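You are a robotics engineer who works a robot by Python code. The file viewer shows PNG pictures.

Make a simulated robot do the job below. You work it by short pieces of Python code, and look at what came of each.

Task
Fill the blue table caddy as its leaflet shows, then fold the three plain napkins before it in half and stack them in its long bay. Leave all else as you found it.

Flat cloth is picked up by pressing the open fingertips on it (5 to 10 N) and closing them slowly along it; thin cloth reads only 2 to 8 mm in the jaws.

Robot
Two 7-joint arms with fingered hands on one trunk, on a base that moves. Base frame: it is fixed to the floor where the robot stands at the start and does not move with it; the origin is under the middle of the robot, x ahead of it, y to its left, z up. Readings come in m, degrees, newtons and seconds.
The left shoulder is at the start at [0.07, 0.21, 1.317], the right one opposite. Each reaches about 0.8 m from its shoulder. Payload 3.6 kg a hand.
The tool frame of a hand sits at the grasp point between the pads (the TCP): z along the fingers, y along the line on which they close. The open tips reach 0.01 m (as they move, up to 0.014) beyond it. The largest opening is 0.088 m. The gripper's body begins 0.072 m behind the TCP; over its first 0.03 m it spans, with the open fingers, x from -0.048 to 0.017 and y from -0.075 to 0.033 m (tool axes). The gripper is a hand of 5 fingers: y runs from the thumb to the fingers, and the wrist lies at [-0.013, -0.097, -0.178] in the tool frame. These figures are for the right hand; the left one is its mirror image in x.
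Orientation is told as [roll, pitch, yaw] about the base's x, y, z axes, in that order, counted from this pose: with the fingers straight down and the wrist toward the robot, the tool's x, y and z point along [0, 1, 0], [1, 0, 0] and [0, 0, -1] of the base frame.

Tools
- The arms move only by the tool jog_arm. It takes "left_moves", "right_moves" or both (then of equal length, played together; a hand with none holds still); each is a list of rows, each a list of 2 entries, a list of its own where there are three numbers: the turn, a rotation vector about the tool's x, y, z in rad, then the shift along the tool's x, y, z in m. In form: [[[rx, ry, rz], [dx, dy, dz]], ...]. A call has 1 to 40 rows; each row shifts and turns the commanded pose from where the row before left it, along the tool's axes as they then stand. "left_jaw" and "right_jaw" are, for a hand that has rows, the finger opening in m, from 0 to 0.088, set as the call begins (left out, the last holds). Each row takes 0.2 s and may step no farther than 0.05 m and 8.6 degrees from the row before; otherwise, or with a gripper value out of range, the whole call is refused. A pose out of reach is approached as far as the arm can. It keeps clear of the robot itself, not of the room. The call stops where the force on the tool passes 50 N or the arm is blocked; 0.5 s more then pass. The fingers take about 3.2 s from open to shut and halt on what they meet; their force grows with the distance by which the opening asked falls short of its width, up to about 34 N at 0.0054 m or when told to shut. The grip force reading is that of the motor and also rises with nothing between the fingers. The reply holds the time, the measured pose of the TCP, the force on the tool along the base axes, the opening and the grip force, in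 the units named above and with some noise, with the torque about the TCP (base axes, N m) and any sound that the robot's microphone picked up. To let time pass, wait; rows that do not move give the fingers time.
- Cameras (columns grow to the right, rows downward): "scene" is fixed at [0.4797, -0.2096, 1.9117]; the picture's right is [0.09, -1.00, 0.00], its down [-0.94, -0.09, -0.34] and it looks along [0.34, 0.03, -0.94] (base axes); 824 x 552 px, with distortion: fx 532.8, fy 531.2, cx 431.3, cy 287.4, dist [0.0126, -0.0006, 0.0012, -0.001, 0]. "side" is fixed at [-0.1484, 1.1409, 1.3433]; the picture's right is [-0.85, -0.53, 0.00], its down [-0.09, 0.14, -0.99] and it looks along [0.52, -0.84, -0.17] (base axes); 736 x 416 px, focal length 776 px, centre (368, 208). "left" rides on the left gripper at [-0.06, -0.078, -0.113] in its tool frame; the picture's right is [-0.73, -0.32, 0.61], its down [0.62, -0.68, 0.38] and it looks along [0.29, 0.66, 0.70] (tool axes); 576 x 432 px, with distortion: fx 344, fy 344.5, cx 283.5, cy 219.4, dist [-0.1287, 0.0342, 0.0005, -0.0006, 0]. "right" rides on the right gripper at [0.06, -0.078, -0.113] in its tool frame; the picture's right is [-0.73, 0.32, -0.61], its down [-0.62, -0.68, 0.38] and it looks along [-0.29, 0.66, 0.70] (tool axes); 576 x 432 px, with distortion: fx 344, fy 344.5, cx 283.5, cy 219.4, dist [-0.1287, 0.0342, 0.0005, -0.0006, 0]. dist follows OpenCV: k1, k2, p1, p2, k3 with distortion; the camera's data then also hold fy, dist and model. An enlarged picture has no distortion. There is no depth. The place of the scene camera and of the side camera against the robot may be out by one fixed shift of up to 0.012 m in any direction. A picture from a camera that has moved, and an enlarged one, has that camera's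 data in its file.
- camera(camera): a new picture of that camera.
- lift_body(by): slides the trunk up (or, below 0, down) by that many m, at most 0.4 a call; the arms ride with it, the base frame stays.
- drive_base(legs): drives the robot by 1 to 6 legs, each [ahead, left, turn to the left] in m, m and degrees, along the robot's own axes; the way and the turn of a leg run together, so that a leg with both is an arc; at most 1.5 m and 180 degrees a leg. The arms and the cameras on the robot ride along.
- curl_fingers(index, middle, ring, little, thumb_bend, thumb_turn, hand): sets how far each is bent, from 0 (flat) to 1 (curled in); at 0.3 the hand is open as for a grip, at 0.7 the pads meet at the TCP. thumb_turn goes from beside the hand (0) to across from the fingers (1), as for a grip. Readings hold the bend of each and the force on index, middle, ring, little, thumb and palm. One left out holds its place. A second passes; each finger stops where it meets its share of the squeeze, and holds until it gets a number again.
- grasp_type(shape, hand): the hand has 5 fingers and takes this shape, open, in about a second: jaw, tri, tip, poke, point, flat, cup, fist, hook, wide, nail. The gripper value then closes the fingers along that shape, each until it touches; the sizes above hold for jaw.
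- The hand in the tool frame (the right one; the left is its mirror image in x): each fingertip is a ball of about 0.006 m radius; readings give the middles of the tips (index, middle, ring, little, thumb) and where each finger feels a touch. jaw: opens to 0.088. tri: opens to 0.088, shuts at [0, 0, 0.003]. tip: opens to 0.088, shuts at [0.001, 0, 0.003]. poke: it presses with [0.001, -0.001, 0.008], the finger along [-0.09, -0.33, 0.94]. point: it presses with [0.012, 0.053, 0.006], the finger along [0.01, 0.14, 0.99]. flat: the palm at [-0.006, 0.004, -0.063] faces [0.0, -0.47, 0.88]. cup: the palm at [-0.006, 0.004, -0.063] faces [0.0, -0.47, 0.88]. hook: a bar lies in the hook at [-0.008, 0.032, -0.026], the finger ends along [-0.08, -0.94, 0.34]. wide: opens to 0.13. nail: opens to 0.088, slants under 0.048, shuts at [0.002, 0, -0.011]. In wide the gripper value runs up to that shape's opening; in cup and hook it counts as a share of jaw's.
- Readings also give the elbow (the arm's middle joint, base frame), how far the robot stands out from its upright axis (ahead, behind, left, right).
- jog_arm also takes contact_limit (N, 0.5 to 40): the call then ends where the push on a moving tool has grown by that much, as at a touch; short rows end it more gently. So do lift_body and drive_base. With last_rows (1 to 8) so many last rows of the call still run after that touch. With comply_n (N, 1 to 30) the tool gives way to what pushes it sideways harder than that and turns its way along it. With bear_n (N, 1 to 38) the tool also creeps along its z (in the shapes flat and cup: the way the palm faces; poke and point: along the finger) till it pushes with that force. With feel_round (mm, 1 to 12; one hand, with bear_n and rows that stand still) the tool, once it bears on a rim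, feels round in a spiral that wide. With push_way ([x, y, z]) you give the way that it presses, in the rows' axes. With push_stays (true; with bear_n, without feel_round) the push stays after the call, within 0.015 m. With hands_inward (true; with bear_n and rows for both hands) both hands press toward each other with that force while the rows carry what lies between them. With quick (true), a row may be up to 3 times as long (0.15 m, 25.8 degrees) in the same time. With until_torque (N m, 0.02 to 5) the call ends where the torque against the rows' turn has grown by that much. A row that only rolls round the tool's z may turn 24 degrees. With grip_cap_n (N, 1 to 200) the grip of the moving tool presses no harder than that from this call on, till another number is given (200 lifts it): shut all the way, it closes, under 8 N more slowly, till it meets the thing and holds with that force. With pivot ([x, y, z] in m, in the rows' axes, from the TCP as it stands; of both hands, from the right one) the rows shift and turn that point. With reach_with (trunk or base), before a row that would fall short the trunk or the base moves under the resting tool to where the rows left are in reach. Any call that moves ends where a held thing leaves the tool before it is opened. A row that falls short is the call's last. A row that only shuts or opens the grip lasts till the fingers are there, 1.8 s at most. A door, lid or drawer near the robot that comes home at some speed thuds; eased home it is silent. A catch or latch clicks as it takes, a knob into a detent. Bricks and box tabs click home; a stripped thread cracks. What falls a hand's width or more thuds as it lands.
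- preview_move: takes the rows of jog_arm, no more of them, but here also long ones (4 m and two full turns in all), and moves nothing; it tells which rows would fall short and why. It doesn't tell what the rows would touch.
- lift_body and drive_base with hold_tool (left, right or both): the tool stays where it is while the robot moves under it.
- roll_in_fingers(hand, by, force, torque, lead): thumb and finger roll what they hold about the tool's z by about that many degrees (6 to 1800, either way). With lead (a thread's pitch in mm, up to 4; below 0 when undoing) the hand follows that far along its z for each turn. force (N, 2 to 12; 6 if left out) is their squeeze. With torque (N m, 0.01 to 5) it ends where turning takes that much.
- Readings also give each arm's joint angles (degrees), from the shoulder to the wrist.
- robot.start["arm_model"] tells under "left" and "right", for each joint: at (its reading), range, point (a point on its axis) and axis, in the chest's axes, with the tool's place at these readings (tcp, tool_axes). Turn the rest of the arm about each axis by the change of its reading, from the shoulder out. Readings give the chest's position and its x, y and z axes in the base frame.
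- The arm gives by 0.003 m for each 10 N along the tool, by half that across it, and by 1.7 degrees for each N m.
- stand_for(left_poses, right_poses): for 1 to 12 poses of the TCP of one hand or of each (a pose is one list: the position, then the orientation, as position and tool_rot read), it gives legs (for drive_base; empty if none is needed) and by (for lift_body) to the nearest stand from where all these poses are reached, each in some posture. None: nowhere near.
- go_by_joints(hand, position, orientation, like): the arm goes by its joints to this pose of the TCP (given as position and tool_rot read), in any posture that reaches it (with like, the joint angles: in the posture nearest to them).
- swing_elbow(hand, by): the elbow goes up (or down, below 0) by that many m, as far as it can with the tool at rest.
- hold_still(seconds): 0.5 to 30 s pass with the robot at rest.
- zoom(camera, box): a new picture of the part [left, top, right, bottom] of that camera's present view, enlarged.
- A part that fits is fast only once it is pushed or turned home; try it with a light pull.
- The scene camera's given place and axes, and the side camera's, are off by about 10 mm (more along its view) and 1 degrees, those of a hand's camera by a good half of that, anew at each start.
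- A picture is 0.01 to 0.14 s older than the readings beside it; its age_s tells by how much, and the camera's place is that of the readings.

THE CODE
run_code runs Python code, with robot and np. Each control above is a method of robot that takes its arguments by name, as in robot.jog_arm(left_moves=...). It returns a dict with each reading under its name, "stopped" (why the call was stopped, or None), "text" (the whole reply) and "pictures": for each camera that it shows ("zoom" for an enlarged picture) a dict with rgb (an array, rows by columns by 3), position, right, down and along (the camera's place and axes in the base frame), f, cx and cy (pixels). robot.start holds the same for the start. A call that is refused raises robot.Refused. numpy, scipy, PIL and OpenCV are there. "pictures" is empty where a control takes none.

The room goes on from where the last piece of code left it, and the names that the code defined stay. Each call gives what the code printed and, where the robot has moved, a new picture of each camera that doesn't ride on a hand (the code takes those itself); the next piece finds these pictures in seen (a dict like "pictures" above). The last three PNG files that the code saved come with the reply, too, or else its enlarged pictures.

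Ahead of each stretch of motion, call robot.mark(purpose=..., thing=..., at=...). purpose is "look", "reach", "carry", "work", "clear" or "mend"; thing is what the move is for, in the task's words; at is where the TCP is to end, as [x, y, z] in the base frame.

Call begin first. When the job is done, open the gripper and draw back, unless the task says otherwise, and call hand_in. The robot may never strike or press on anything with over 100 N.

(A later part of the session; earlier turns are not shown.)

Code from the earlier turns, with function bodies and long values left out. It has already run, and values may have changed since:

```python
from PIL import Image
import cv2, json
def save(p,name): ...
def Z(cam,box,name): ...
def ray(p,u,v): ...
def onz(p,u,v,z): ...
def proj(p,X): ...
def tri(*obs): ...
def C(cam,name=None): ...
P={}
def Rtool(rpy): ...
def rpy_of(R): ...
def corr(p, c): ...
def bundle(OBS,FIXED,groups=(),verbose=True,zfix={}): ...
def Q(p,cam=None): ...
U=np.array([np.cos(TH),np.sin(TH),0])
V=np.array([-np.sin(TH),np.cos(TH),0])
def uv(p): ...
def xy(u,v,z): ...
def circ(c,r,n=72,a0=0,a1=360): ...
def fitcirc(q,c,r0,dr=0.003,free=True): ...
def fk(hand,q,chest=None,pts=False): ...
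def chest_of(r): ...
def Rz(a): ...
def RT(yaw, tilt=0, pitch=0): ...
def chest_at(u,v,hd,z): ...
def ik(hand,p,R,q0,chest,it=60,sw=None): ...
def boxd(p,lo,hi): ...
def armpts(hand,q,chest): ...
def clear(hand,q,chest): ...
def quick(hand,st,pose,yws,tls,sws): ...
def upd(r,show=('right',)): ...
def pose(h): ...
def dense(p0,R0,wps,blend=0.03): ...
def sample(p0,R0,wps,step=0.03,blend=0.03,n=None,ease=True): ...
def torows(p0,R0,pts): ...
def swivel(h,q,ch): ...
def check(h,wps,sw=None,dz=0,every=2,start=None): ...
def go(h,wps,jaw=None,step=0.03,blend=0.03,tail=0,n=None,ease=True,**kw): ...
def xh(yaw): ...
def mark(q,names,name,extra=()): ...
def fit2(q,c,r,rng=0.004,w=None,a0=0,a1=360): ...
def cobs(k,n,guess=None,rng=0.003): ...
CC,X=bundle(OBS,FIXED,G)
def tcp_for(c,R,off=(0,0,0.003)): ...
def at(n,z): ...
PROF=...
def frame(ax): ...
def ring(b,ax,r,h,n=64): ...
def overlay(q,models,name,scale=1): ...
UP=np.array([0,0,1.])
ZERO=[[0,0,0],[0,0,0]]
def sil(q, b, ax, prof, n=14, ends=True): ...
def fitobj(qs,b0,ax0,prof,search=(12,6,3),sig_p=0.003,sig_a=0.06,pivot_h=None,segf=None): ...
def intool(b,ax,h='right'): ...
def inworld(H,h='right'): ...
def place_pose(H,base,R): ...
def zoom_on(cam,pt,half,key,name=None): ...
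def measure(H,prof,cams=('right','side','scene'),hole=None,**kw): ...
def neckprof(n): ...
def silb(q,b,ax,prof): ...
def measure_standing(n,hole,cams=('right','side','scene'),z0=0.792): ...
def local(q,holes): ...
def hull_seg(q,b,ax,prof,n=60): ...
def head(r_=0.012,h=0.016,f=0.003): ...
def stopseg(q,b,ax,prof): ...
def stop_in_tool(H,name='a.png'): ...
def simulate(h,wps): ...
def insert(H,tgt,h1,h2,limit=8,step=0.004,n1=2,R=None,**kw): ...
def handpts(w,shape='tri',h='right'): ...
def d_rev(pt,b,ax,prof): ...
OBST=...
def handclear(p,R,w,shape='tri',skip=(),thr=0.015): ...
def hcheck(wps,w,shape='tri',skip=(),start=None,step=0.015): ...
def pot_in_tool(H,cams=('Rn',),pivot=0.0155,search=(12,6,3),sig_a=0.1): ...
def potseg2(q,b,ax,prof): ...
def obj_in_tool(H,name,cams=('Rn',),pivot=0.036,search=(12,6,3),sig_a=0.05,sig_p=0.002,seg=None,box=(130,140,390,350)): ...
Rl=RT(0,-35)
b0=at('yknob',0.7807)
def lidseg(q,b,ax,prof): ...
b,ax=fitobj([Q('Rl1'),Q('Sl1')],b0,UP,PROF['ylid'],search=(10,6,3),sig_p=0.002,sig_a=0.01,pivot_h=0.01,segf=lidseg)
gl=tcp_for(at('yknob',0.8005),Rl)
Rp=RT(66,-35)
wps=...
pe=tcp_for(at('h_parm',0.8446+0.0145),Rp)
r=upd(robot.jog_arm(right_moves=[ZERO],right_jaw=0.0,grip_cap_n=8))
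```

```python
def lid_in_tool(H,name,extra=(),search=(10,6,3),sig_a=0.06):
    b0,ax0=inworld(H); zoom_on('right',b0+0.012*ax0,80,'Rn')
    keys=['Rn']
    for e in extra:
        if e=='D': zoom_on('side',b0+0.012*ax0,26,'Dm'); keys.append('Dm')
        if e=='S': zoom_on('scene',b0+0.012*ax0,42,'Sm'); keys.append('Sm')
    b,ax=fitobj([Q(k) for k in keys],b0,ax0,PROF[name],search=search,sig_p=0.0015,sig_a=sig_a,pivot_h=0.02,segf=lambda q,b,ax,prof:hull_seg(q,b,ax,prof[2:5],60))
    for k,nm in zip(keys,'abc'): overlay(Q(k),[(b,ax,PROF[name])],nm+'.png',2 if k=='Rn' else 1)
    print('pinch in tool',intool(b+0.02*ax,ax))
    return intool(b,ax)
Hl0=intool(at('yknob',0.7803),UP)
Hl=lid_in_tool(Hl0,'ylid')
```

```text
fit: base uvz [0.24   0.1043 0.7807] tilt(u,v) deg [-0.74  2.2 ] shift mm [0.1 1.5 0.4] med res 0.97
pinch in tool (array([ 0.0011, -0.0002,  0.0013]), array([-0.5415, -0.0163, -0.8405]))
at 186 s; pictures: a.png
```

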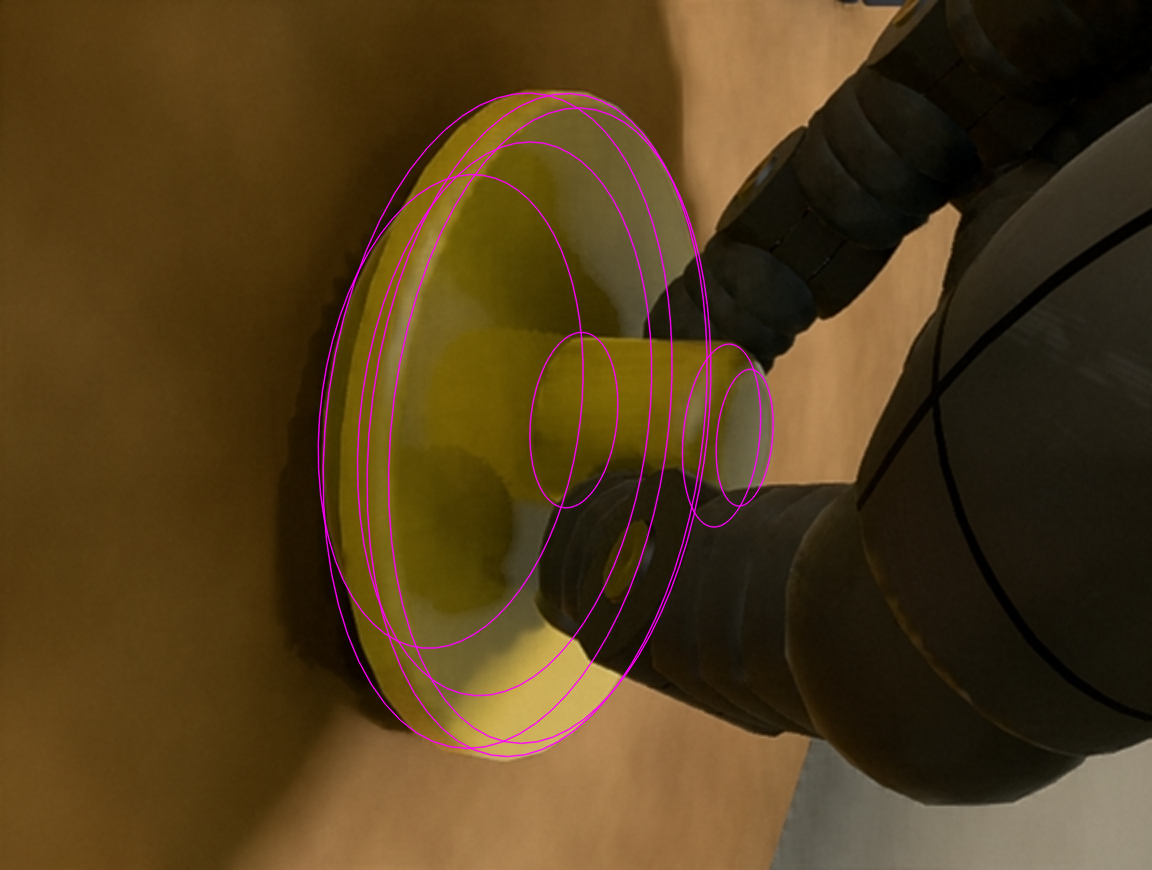

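```python
Hl=Hl0
Rp=RT(66,-35)
ph,Rh=place_pose(Hl,at('h_parm',0.8446+0.010),Rp)
wps=[(gl+[0,0,0.03],Rl),(tcp_for(xy(0.29,0.25,0.878),RT(15,-35)),RT(15,-35)),(tcp_for(xy(0.395,0.425,0.882),RT(45,-35)),RT(45,-35)),(ph,Rh)]
print(simulate('right',wps), uv(ph))
robot.mark(purpose='carry',thing='yellow lid',at=ph.tolist())
r=go('right',wps,step=0.022,tail=1)
print(r['right_fingertips'],r['right_finger forces'])
```

```text
(np.float64(0.019), np.float64(64.79712292420227), np.float64(5.492190612043895e-05), array([ 27.,  56., -25.,  83.,  60., -44., -50.])) [0.496  0.5056 0.8767]
right uvz [0.4976 0.5049 0.8779] rot [-34.9, 0.0, 58.1] F [-0.6, 2.5, -0.4] w 0.0143 g 8.3 q [26.1, 55.2, -22.5, 83.9, 59.4, -44.7, -50.6] elbow [0.101 0.341 1.028]
["right joints allow a turn about the tool's z of: [250.0, -160.0]"]
  err mm [ 1.6 -0.6  1.2] deg 0.3 sw 63 shelf (np.float64(0.019), 'wrist') chest z 1.1815
[[0.001, 0.011, 0.003], [-0.007, -0.0009, -0.0506], [-0.0207, -0.0037, -0.0552], [-0.0312, -0.0056, -0.0586], [0.0013, -0.012, 0.002]] [6.2, 0.0, 0.0, 0.1, 6.2, 0.0]
at 192 s; pictures: scene, side
```

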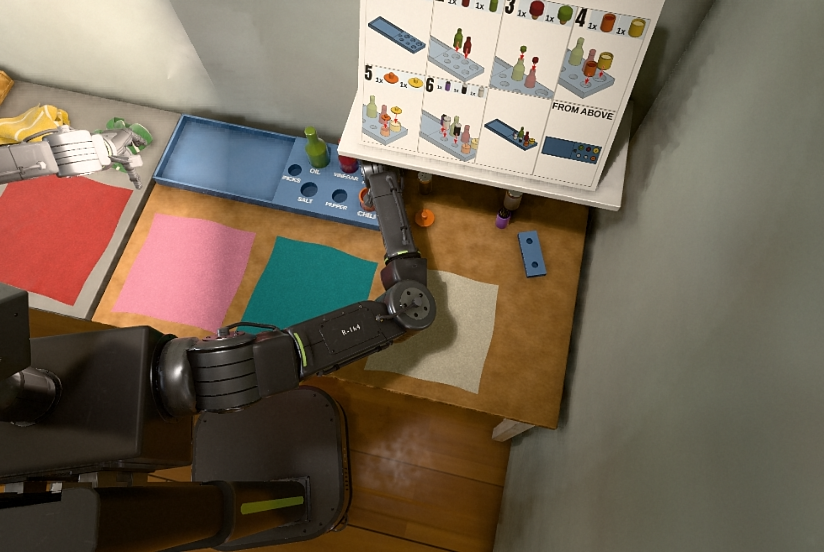

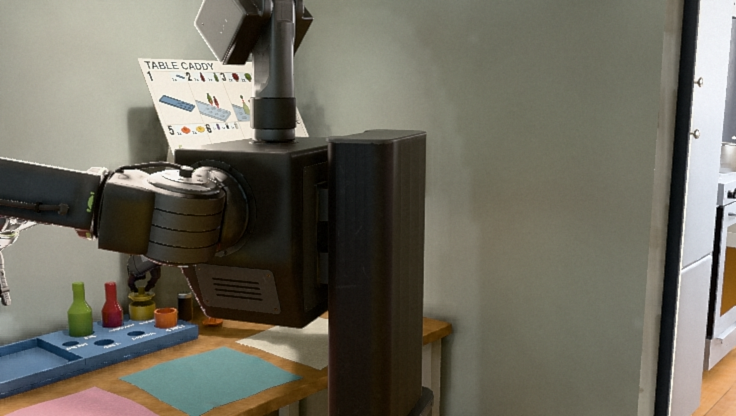

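```python
b0,ax0=inworld(Hl)
zoom_on('right',b0+0.0*ax0,105,'Rn'); zoom_on('side',b0,30,'Dm')
overlay(Q('Rn'),[(b0,ax0,PROF['ylid']),(at('h_parm',0.792),UP,PROF['ypot'])],'a.png',1)
overlay(Q('Dm'),[(b0,ax0,PROF['ylid']),(at('h_parm',0.792),UP,PROF['ypot'])],'b.png',1)
Image.fromarray(cv2.resize(P['Rn']['rgb'],None,fx=2,fy=2,interpolation=cv2.INTER_CUBIC)).save('c.png')
```

```text
at 192 s; pictures: a.png, b.png, c.png
```

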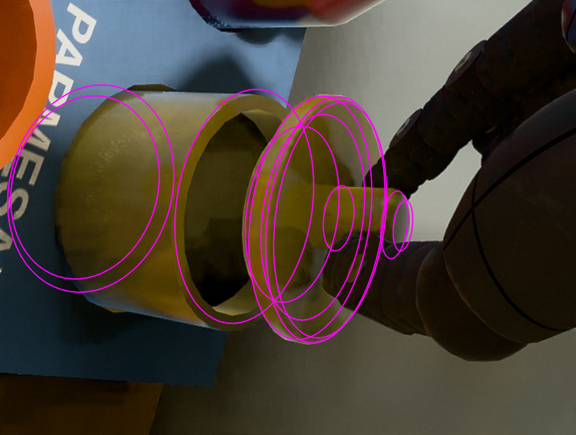

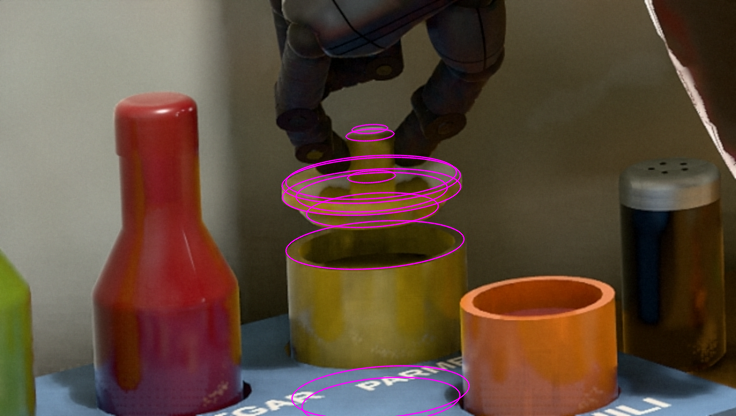

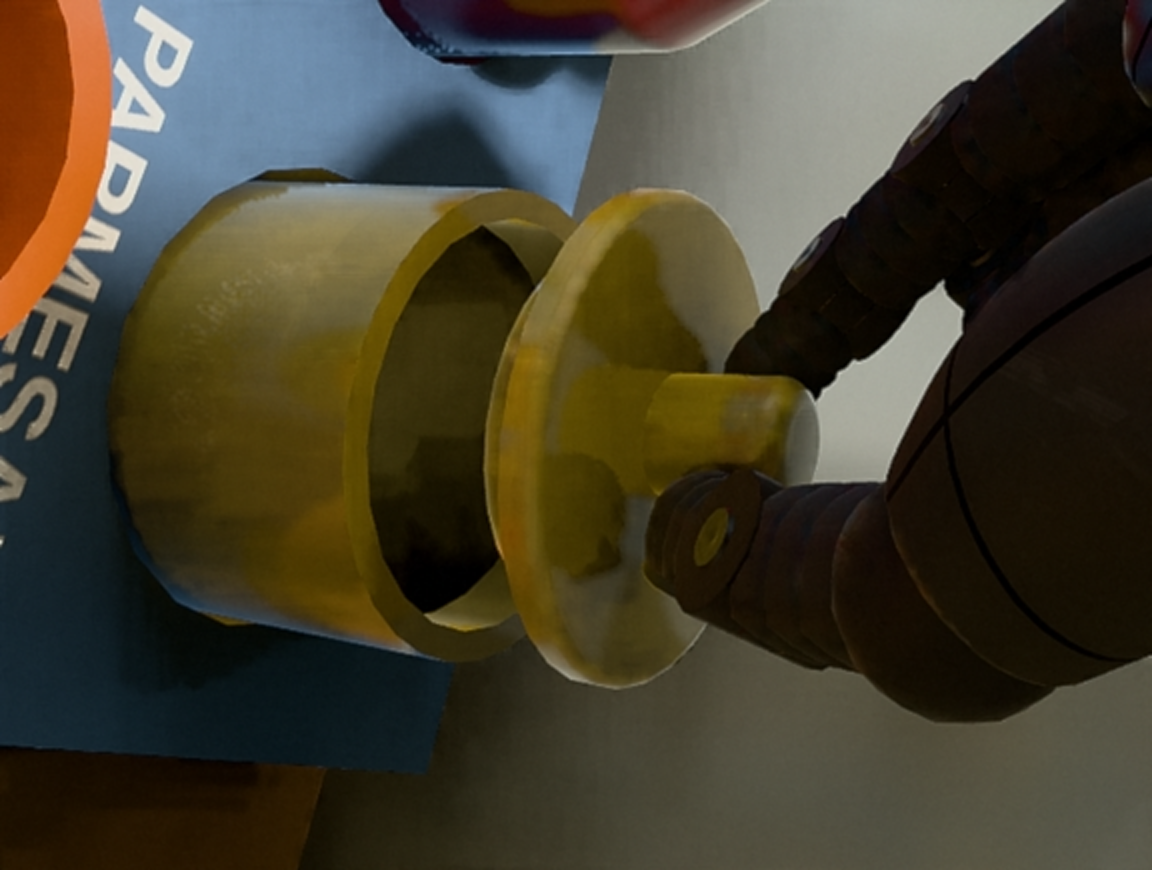

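```python
qs=[Q('Rn'),Q('Dm')]
def rimseg(q,b,ax,prof):
    cam=np.array(q['position']); e1,e2,e3=frame(ax); d=cam-b; dp=d-(d@e3)*e3; a=dp/np.linalg.norm(dp); c=np.cross(e3,a)
    r_,h=prof[-1]; an=np.linspace(-1.6,1.6,30)
    arc=lambda rr: b+h*e3+rr*(np.cos(an)[:,None]*a+np.sin(an)[:,None]*c)
    return [arc(r_),arc(r_-0.0037)]+sil(q,b,ax,[(r_,0.024),(r_,h)],ends=False)
bp,axp=fitobj(qs,at('h_parm',0.792),UP,PROF['ypot'],search=(8,5,3),sig_p=0.002,sig_a=0.005,segf=rimseg)
lseg=lambda q,b,ax,prof:hull_seg(q,b,ax,prof[:5],60)
bl,axl=fitobj(qs,b0,ax0,PROF['ylid'],search=(6,4,2),sig_p=0.0015,sig_a=0.05,pivot_h=0.01,segf=lseg)
overlay(qs[0],[(bl,axl,PROF['ylid']),(bp,axp,PROF['ypot'][2:])],'a.png',2)
overlay(qs[1],[(bl,axl,PROF['ylid']),(bp,axp,PROF['ypot'][2:])],'b.png',1)
```

```text
fit: base uvz [0.4983 0.5046 0.7907] tilt(u,v) deg [ 0.12 -0.79] shift mm [ 1.  -1.  -1.3] med res 0.44
fit: base uvz [0.4988 0.5041 0.8553] tilt(u,v) deg [-0.64  0.34] shift mm [-0.2 -0.1 -0.5] med res 0.45
at 192 s; pictures: a.png, b.png
```

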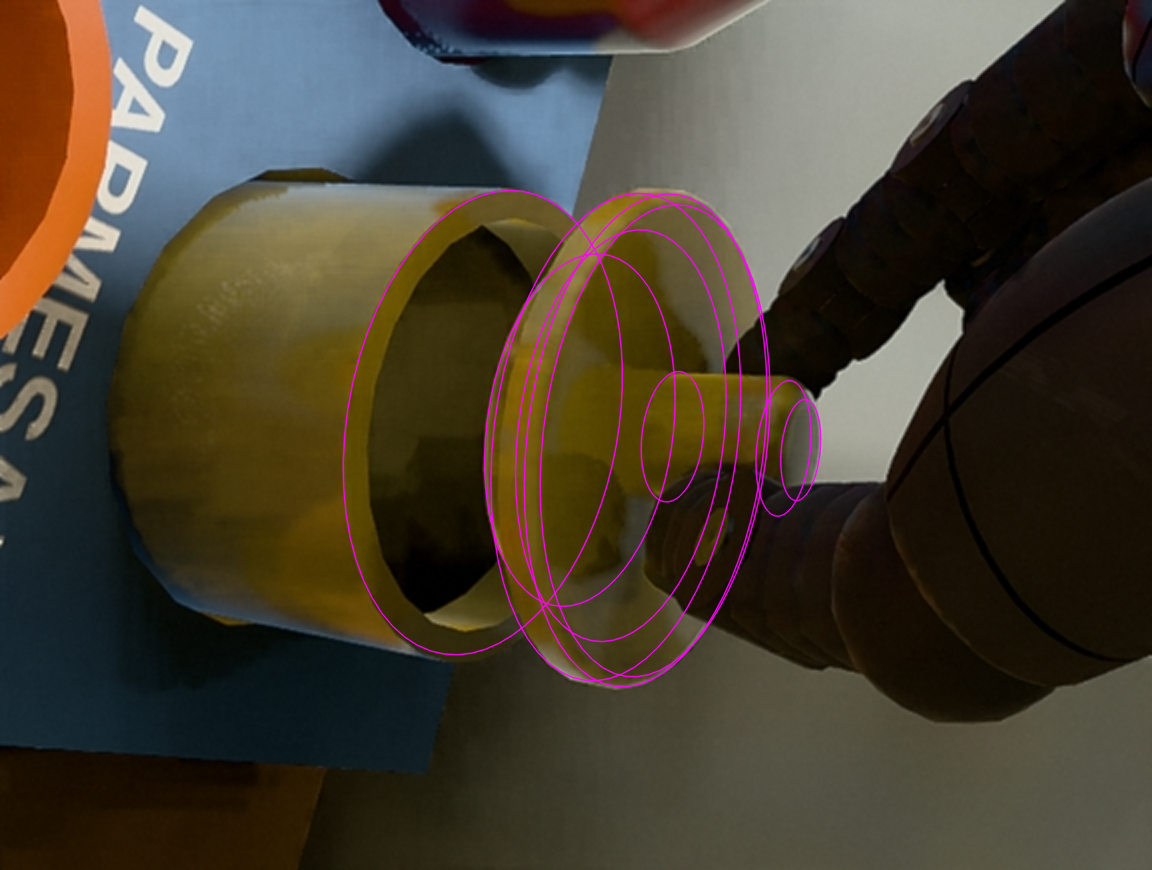

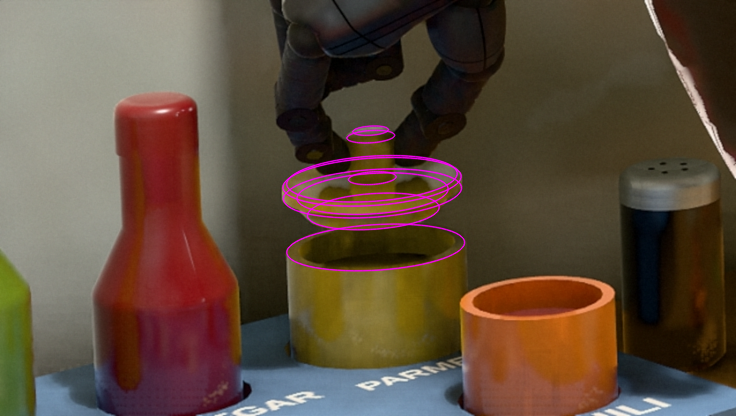

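```python
Hl=intool(bl,axl); rim=bp+0.0526*axp; tgt=rim-[0,0,0.006]
robot.mark(purpose='carry',thing='yellow lid',at=place_pose(Hl,tgt,pose('right')[1])[0].tolist())
r=insert(Hl,tgt,0.009,-0.004,limit=5,step=0.003,n1=2)
print(r['right_fingertips'],r['right_finger forces'])
b0,ax0=inworld(Hl)
zoom_on('right',b0+0.0*ax0,105,'Rn','a.png'); zoom_on('side',b0,30,'Dm','b.png')
```

```text
right uvz [0.4975 0.5039 0.8585] rot [-34.2, -0.2, 58.1] F [0.5, 2.3, 3.3] w 0.0143 g 7.8 q [25.5, 53.9, -23.0, 81.1, 60.5, -42.7, -52.9] elbow [0.101 0.346 1.022]
["right joints allow a turn about the tool's z of: [250.0, -160.0]"]
held base - target mm [-0.  -0.6 -1.4]
[[0.001, 0.011, 0.003], [-0.007, -0.0009, -0.0506], [-0.0207, -0.0037, -0.0552], [-0.0312, -0.0056, -0.0586], [0.0013, -0.012, 0.002]] [6.8, 0.1, 0.0, 0.0, 6.3, 0.0]
at 193 s; pictures: scene, side, a.png, b.png
```

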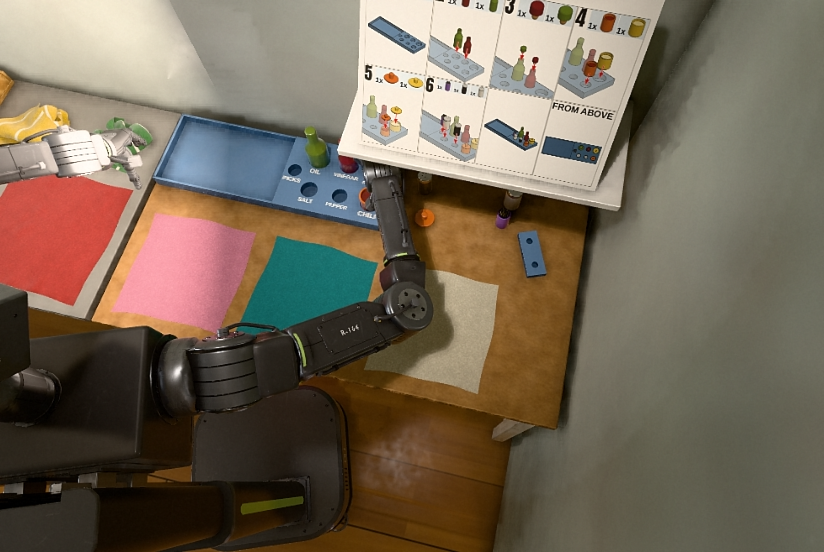

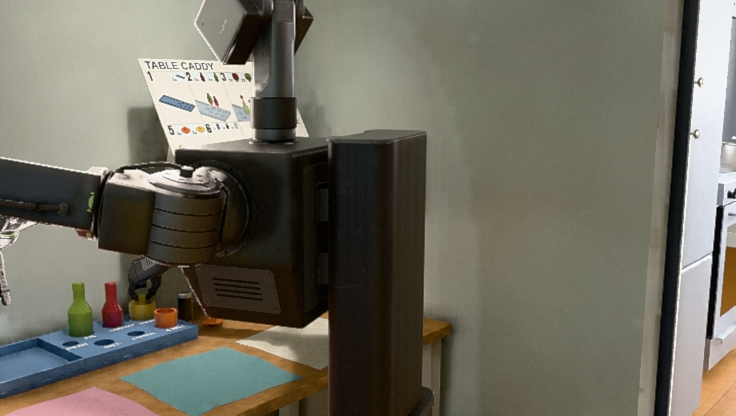

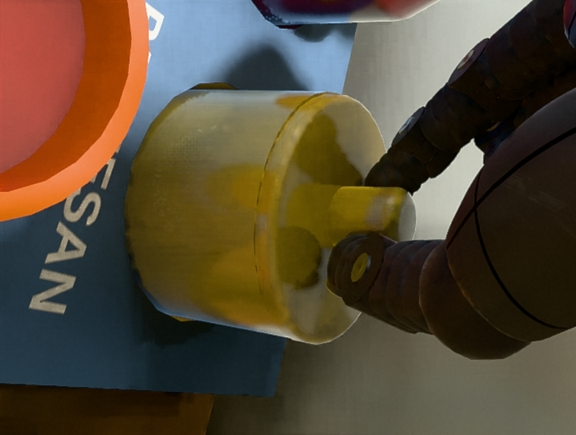

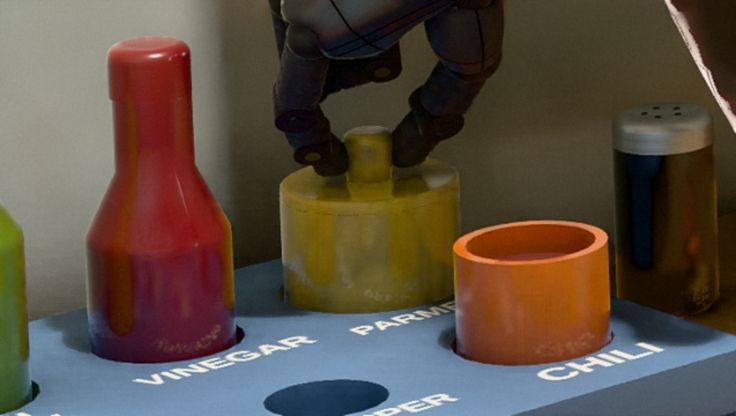

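```python
PROF['olid']=[(0.0161,0),(0.0191,0.006),(0.0233,0.0061),(0.0233,0.010),(0.0221,0.011),(0.0074,0.0111),(0.0074,0.025),(0.0055,0.027)]
OBST.pop('ylid'); OBST['ypot']=(bp,UP,[(0.0247,0),(0.0277,0.003),(0.0277,0.0576),(0.0075,0.0577),(0.0075,0.074)])
ob=at('oknob',0.7803)
zoom_on('side',ob+[0,0,0.012],26,'Do'); zoom_on('scene',ob+[0,0,0.012],42,'So')
overlay(Q('Do'),[(ob,UP,PROF['olid'])],'a.png'); overlay(Q('So'),[(ob,UP,PROF['olid'])],'b.png')
Ro=RT(35,-35); go_=tcp_for(at('oknob',0.8005),Ro)
p0,R0=pose('right')
hov=go_-Ro@[0,0,0.028]
wps=[(p0+[0,0,0.018]-0.004*U,R0),(tcp_for(xy(0.44,0.445,0.878),RT(50,-35)),RT(50,-35)),(hov+[0,0,0.02],Ro),(hov,Ro),(go_,Ro)]
check('right',wps); hcheck(wps,0.03,'tip',step=0.012)
```

```text
0 [0.495 0.504 0.866] e0.000 [ 26.  54. -23.  82.  61. -44. -52.] sw63 {'shelf': (0.031, 'wrist'), 'wall': (0.096, 'flange')}
2 [0.468 0.477 0.878] e0.000 [ 17.  60. -18.  92.  52. -44. -35.] sw69 {'shelf': (0.019, 'wrist'), 'wall': (0.127, 'flange')}
4 [0.432 0.436 0.874] e0.000 [  1.  65.  -9. 101.  39. -44. -14.] sw75 {'shelf': (0.033, 'wrist'), 'wall': (0.165, 'flange')}
6 [0.405 0.395 0.849] e0.000 [-11.  63.  -0. 103.  27. -46.  -1.] sw76 {'shelf': (0.069, 'wrist'), 'wall': (0.19, 'flange')}
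8 [0.408 0.38  0.81 ] e0.000 [-10.  59.  -3.  97.  24. -42.  -2.] sw75 {'shelf': (0.102, 'wrist'), 'wall': (0.187, 'flange')}
9 [0.41  0.376 0.803] e0.000 [ -9.  59.  -4.  95.  24. -40.  -2.] sw75 {'shelf': (0.107, 'wrist'), 'wall': (0.185, 'flange')}
every row is in reach
right fingertips at the last pose, as now bent (base frame): [[1.062, -0.135, 0.798], [1.04, -0.12, 0.846], [1.042, -0.129, 0.858], [1.043, -0.134, 0.867], [1.041, -0.145, 0.799]]
[0.494 0.503 0.869] {'ypot': (5, 'index')}
[0.489 0.499 0.875] {'ypot': (4, 'index')}
[0.482 0.492 0.877] {'ypot': (4, 'index')}
[0.474 0.483 0.878] {'ypot': (6, 'index')}
[0.466 0.475 0.878] {'ypot': (14, 'index')}
[0.458 0.466 0.879] {}
[0.45  0.458 0.88 ] {}
[0.442 0.449 0.879] {}
[0.435 0.441 0.877] {}
[0.429 0.432 0.872] {}
[0.424 0.423 0.867] {}
[0.418 0.414 0.861] {}
[0.412 0.406 0.856] {}
[0.407 0.397 0.851] {}
[0.403 0.391 0.843] {}
[0.402 0.389 0.833] {}
[0.403 0.386 0.822] {}
[0.407 0.381 0.813] {'olid': (9, 'index')}
[0.41  0.376 0.803] {'olid': (2, 'index'), 'table': (13, 'index')}
at 193 s; pictures: scene, side, a.png, b.png
```

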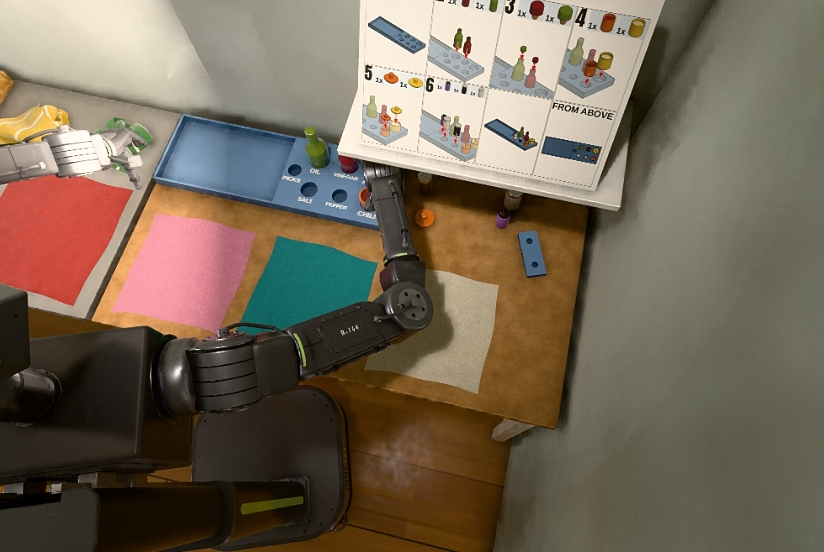

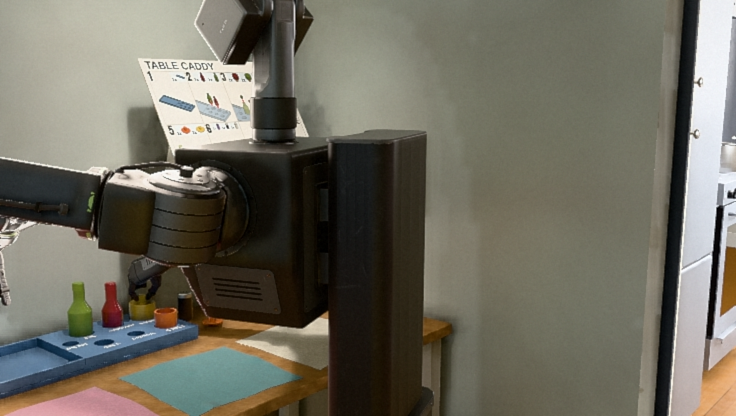

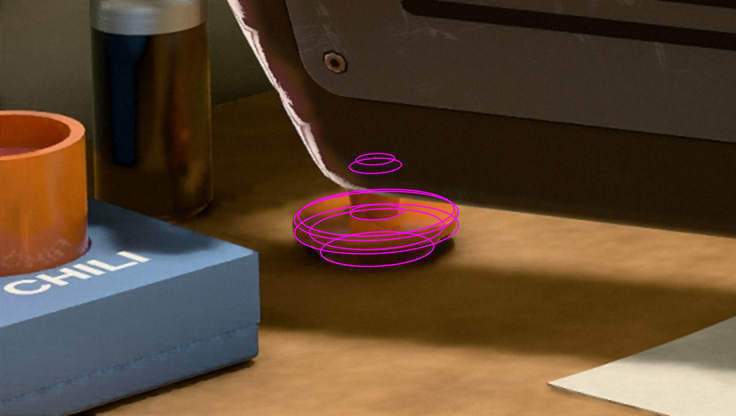

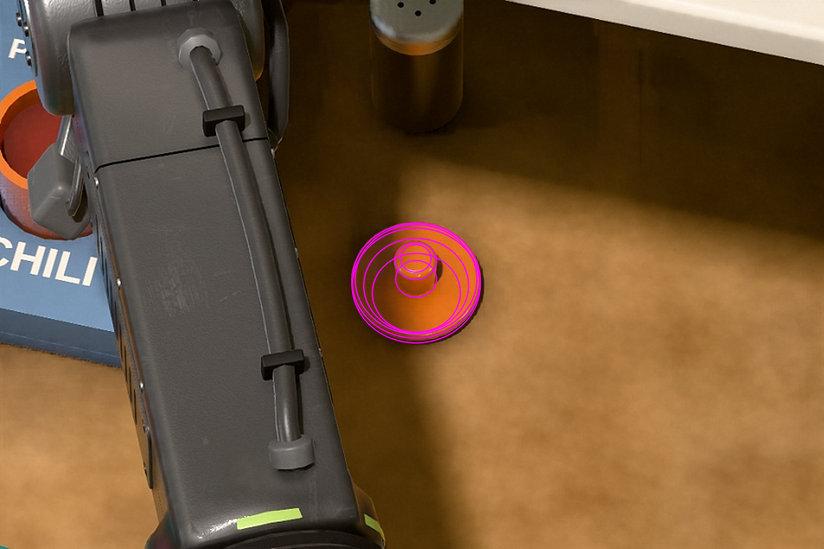

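```python
wps=[(p0+[0,0,0.019]+0.012*xh(66),R0),(tcp_for(xy(0.44,0.445,0.878),RT(50,-35)),RT(50,-35)),(hov+[0,0,0.015],Ro),(hov,Ro)]
hcheck(wps[:2],0.03,'tip',step=0.012)
robot.mark(purpose='clear',thing='yellow lid',at=wps[0][0].tolist())
r=upd(robot.jog_arm(right_moves=[ZERO],right_jaw=0.03))
robot.mark(purpose='reach',thing='orange lid',at=hov.tolist())
r=go('right',wps,step=0.02,blend=0.02,tail=1)
zoom_on('right',ob+[0,0,0.012],75,'Rl1'); zoom_on('side',at('h_parm',0.845),30,'Dm','c.png')
b,ax=fitobj([Q('Rl1'),Q('So')],ob,UP,PROF['olid'],search=(10,6,3),sig_p=0.002,sig_a=0.01,pivot_h=0.01,segf=lidseg)
overlay(Q('Rl1'),[(b,ax,PROF['olid'])],'a.png',2)
```

```text
[0.492 0.506 0.868] {'ypot': (7, 'index')}
[0.486 0.505 0.875] {'ypot': (8, 'index')}
[0.48  0.5   0.878] {'ypot': (7, 'index')}
[0.473 0.491 0.878] {'ypot': (7, 'index')}
[0.466 0.482 0.879] {'ypot': (12, 'index')}
[0.459 0.473 0.879] {}
[0.452 0.464 0.88 ] {}
[0.446 0.455 0.88 ] {}
[0.439 0.446 0.88 ] {}
right uvz [0.4973 0.5039 0.8574] rot [-34.2, -0.2, 58.1] F [0.0, 2.6, 2.9] w 0.0293 g 5.1 q [25.4, 53.8, -23.0, 81.1, 60.5, -42.6, -52.9] elbow [0.101 0.346 1.021]
["right joints allow a turn about the tool's z of: [250.0, -160.0]"]
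STOPPED: stopped in row 3 (right hand): the held thing left the tool; the commanded pose is now the measured one
right uvz [0.4826 0.5012 0.8746] rot [-34.2, 0.0, 56.5] F [-0.1, 2.9, -0.5] w 0.0302 g 0.2 q [22.4, 57.0, -21.2, 87.8, 57.2, -44.4, -45.4] elbow [0.091 0.331 1.029]
["right joints allow a turn about the tool's z of: [260.0, -170.0]", 'stopped in row 3 (right hand): the held thing left the tool; the commanded pose is now the measured one']
  err mm [ 81.4 112.2  48.7] deg 29.2 sw 65 shelf (np.float64(0.021), 'wrist') chest z 1.1815
fit: base uvz [0.3951 0.3706 0.8127] tilt(u,v) deg [ 3.33 -5.71] shift mm [-16.2  -2.6  32.4] med res 0.00
at 196 s; pictures: scene, side, c.png, a.png
```

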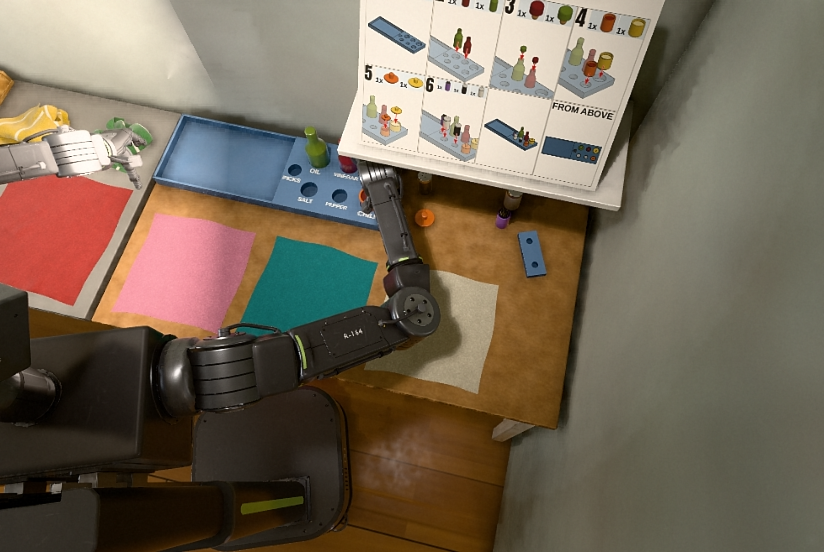

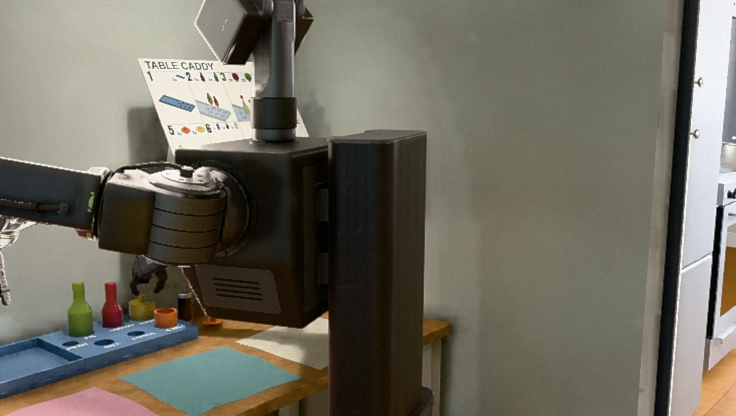

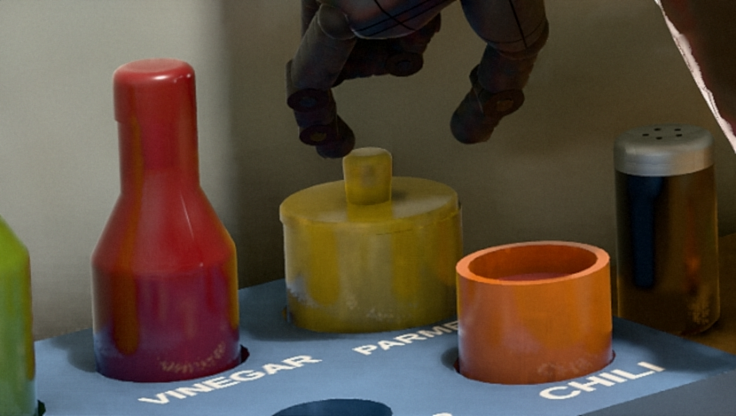

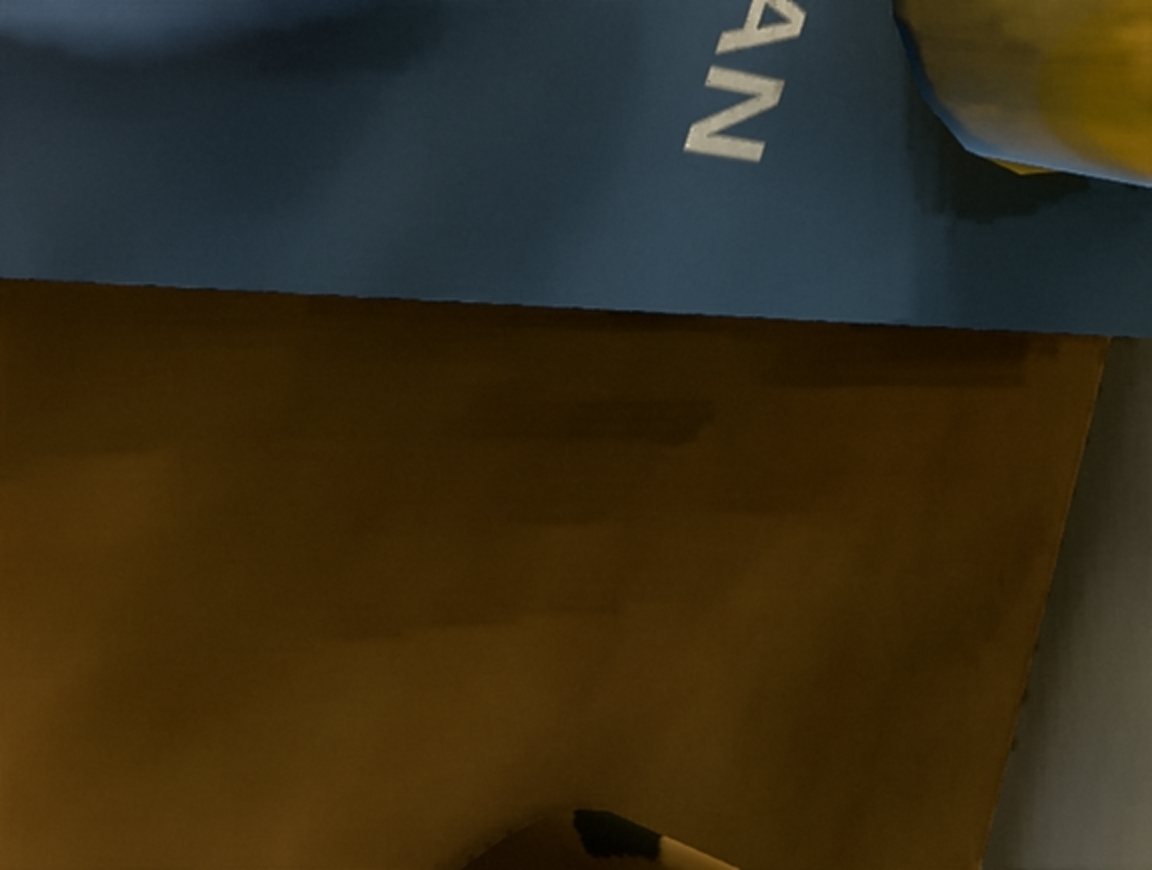

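```python
zoom_on('right',at('h_parm',0.845),95,'Rn'); zoom_on('side',at('h_parm',0.84),20,'Dm','b.png')
Image.fromarray(cv2.resize(P['Rn']['rgb'],None,fx=2,fy=2,interpolation=cv2.INTER_CUBIC)).save('a.png')
overlay(Q('Dm'),[(tgt,UP,PROF['ylid']),(bp,axp,PROF['ypot'][2:])],'c.png',1)
```

```text
at 196 s; pictures: b.png, a.png, c.png
```

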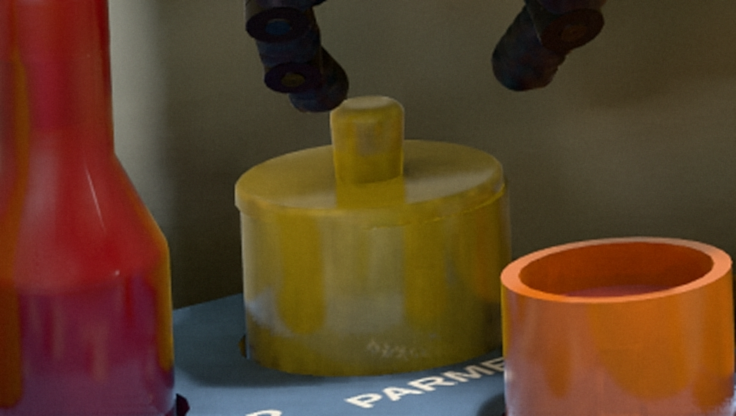

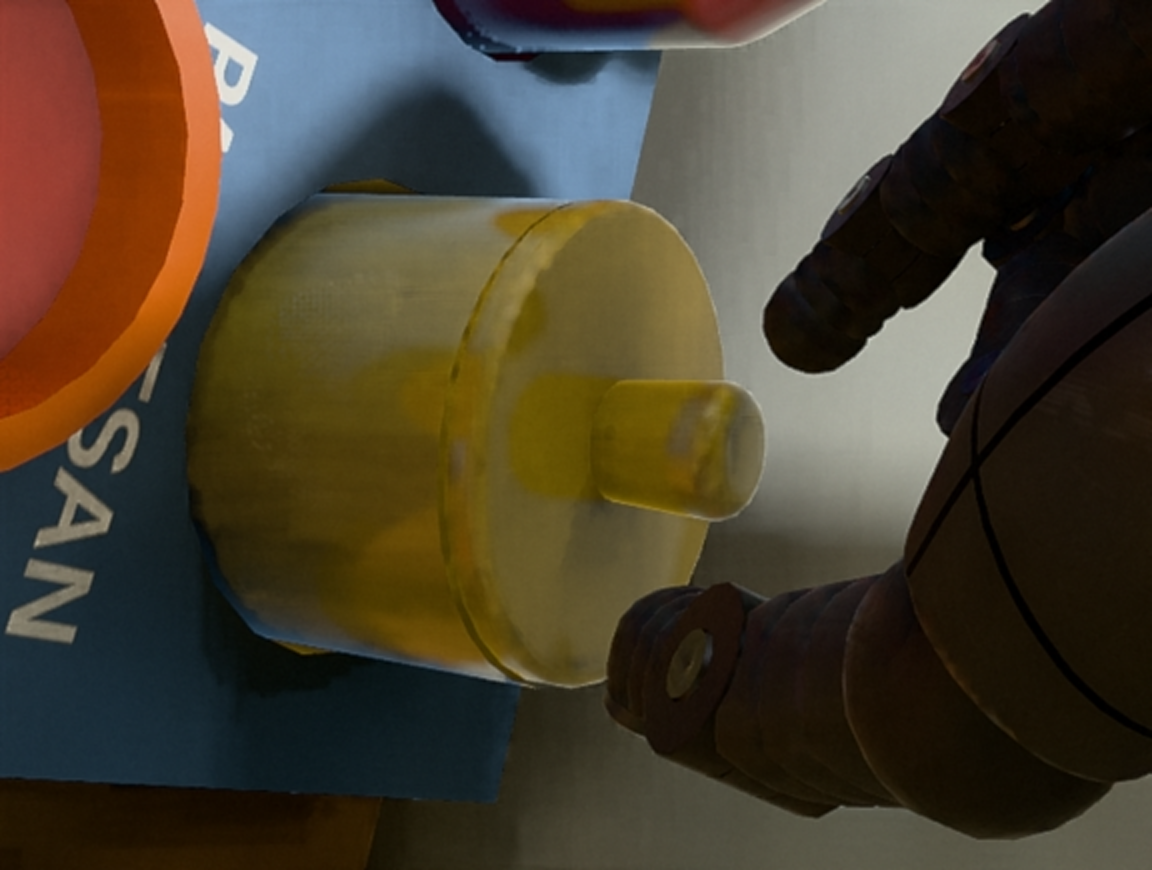

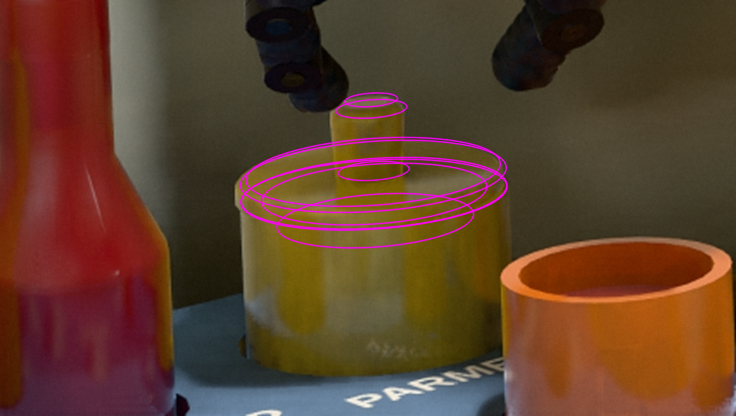

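```python
p0,R0=pose('right')
wps=[(p0+[0,0,0.004]-0.012*U-0.005*V,RT(62,-35)),(tcp_for(xy(0.44,0.445,0.878),RT(50,-35)),RT(50,-35)),(hov+[0,0,0.015],Ro),(hov,Ro)]
hcheck(wps[:2],0.03,'tip',step=0.008)
robot.mark(purpose='reach',thing='orange lid',at=hov.tolist())
r=go('right',wps,step=0.02,blend=0.02,tail=1)
zoom_on('right',ob+[0,0,0.012],75,'Rl1'); zoom_on('side',at('h_parm',0.845),30,'Dm','c.png')
b,ax=fitobj([Q('Rl1'),Q('So')],ob,UP,PROF['olid'],search=(10,6,3),sig_p=0.002,sig_a=0.01,pivot_h=0.01,segf=lidseg)
overlay(Q('Rl1'),[(b,ax,PROF['olid'])],'a.png',2)
```

```text
[0.477 0.498 0.876] {'ypot': (6, 'index')}
[0.471 0.494 0.878] {'ypot': (8, 'index')}
[0.466 0.489 0.879] {'ypot': (11, 'index')}
[0.462 0.483 0.879] {'ypot': (14, 'index')}
[0.458 0.477 0.879] {}
[0.454 0.471 0.88 ] {}
[0.45  0.465 0.88 ] {}
[0.447 0.458 0.88 ] {}
[0.443 0.452 0.88 ] {}
[0.439 0.446 0.88 ] {}
right uvz [0.4014 0.3892 0.8259] rot [-35.0, -0.2, 27.2] F [0.4, 2.9, -0.2] w 0.031 g 0.0 q [-12.3, 58.4, 1.5, 102.0, 23.3, -46.0, -2.1] elbow [0.003 0.288 1.019]
["right joints allow a turn about the tool's z of: [240.0, -160.0]"]
  err mm [0.2 0.2 0. ] deg 0.2 sw 72 shelf (np.float64(0.091), 'wrist') chest z 1.1815
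fit: base uvz [0.4116 0.3746 0.7808] tilt(u,v) deg [ 0.72 -0.37] shift mm [0.3 0.1 0.5] med res 0.40
at 199 s; pictures: scene, side, c.png, a.png
```

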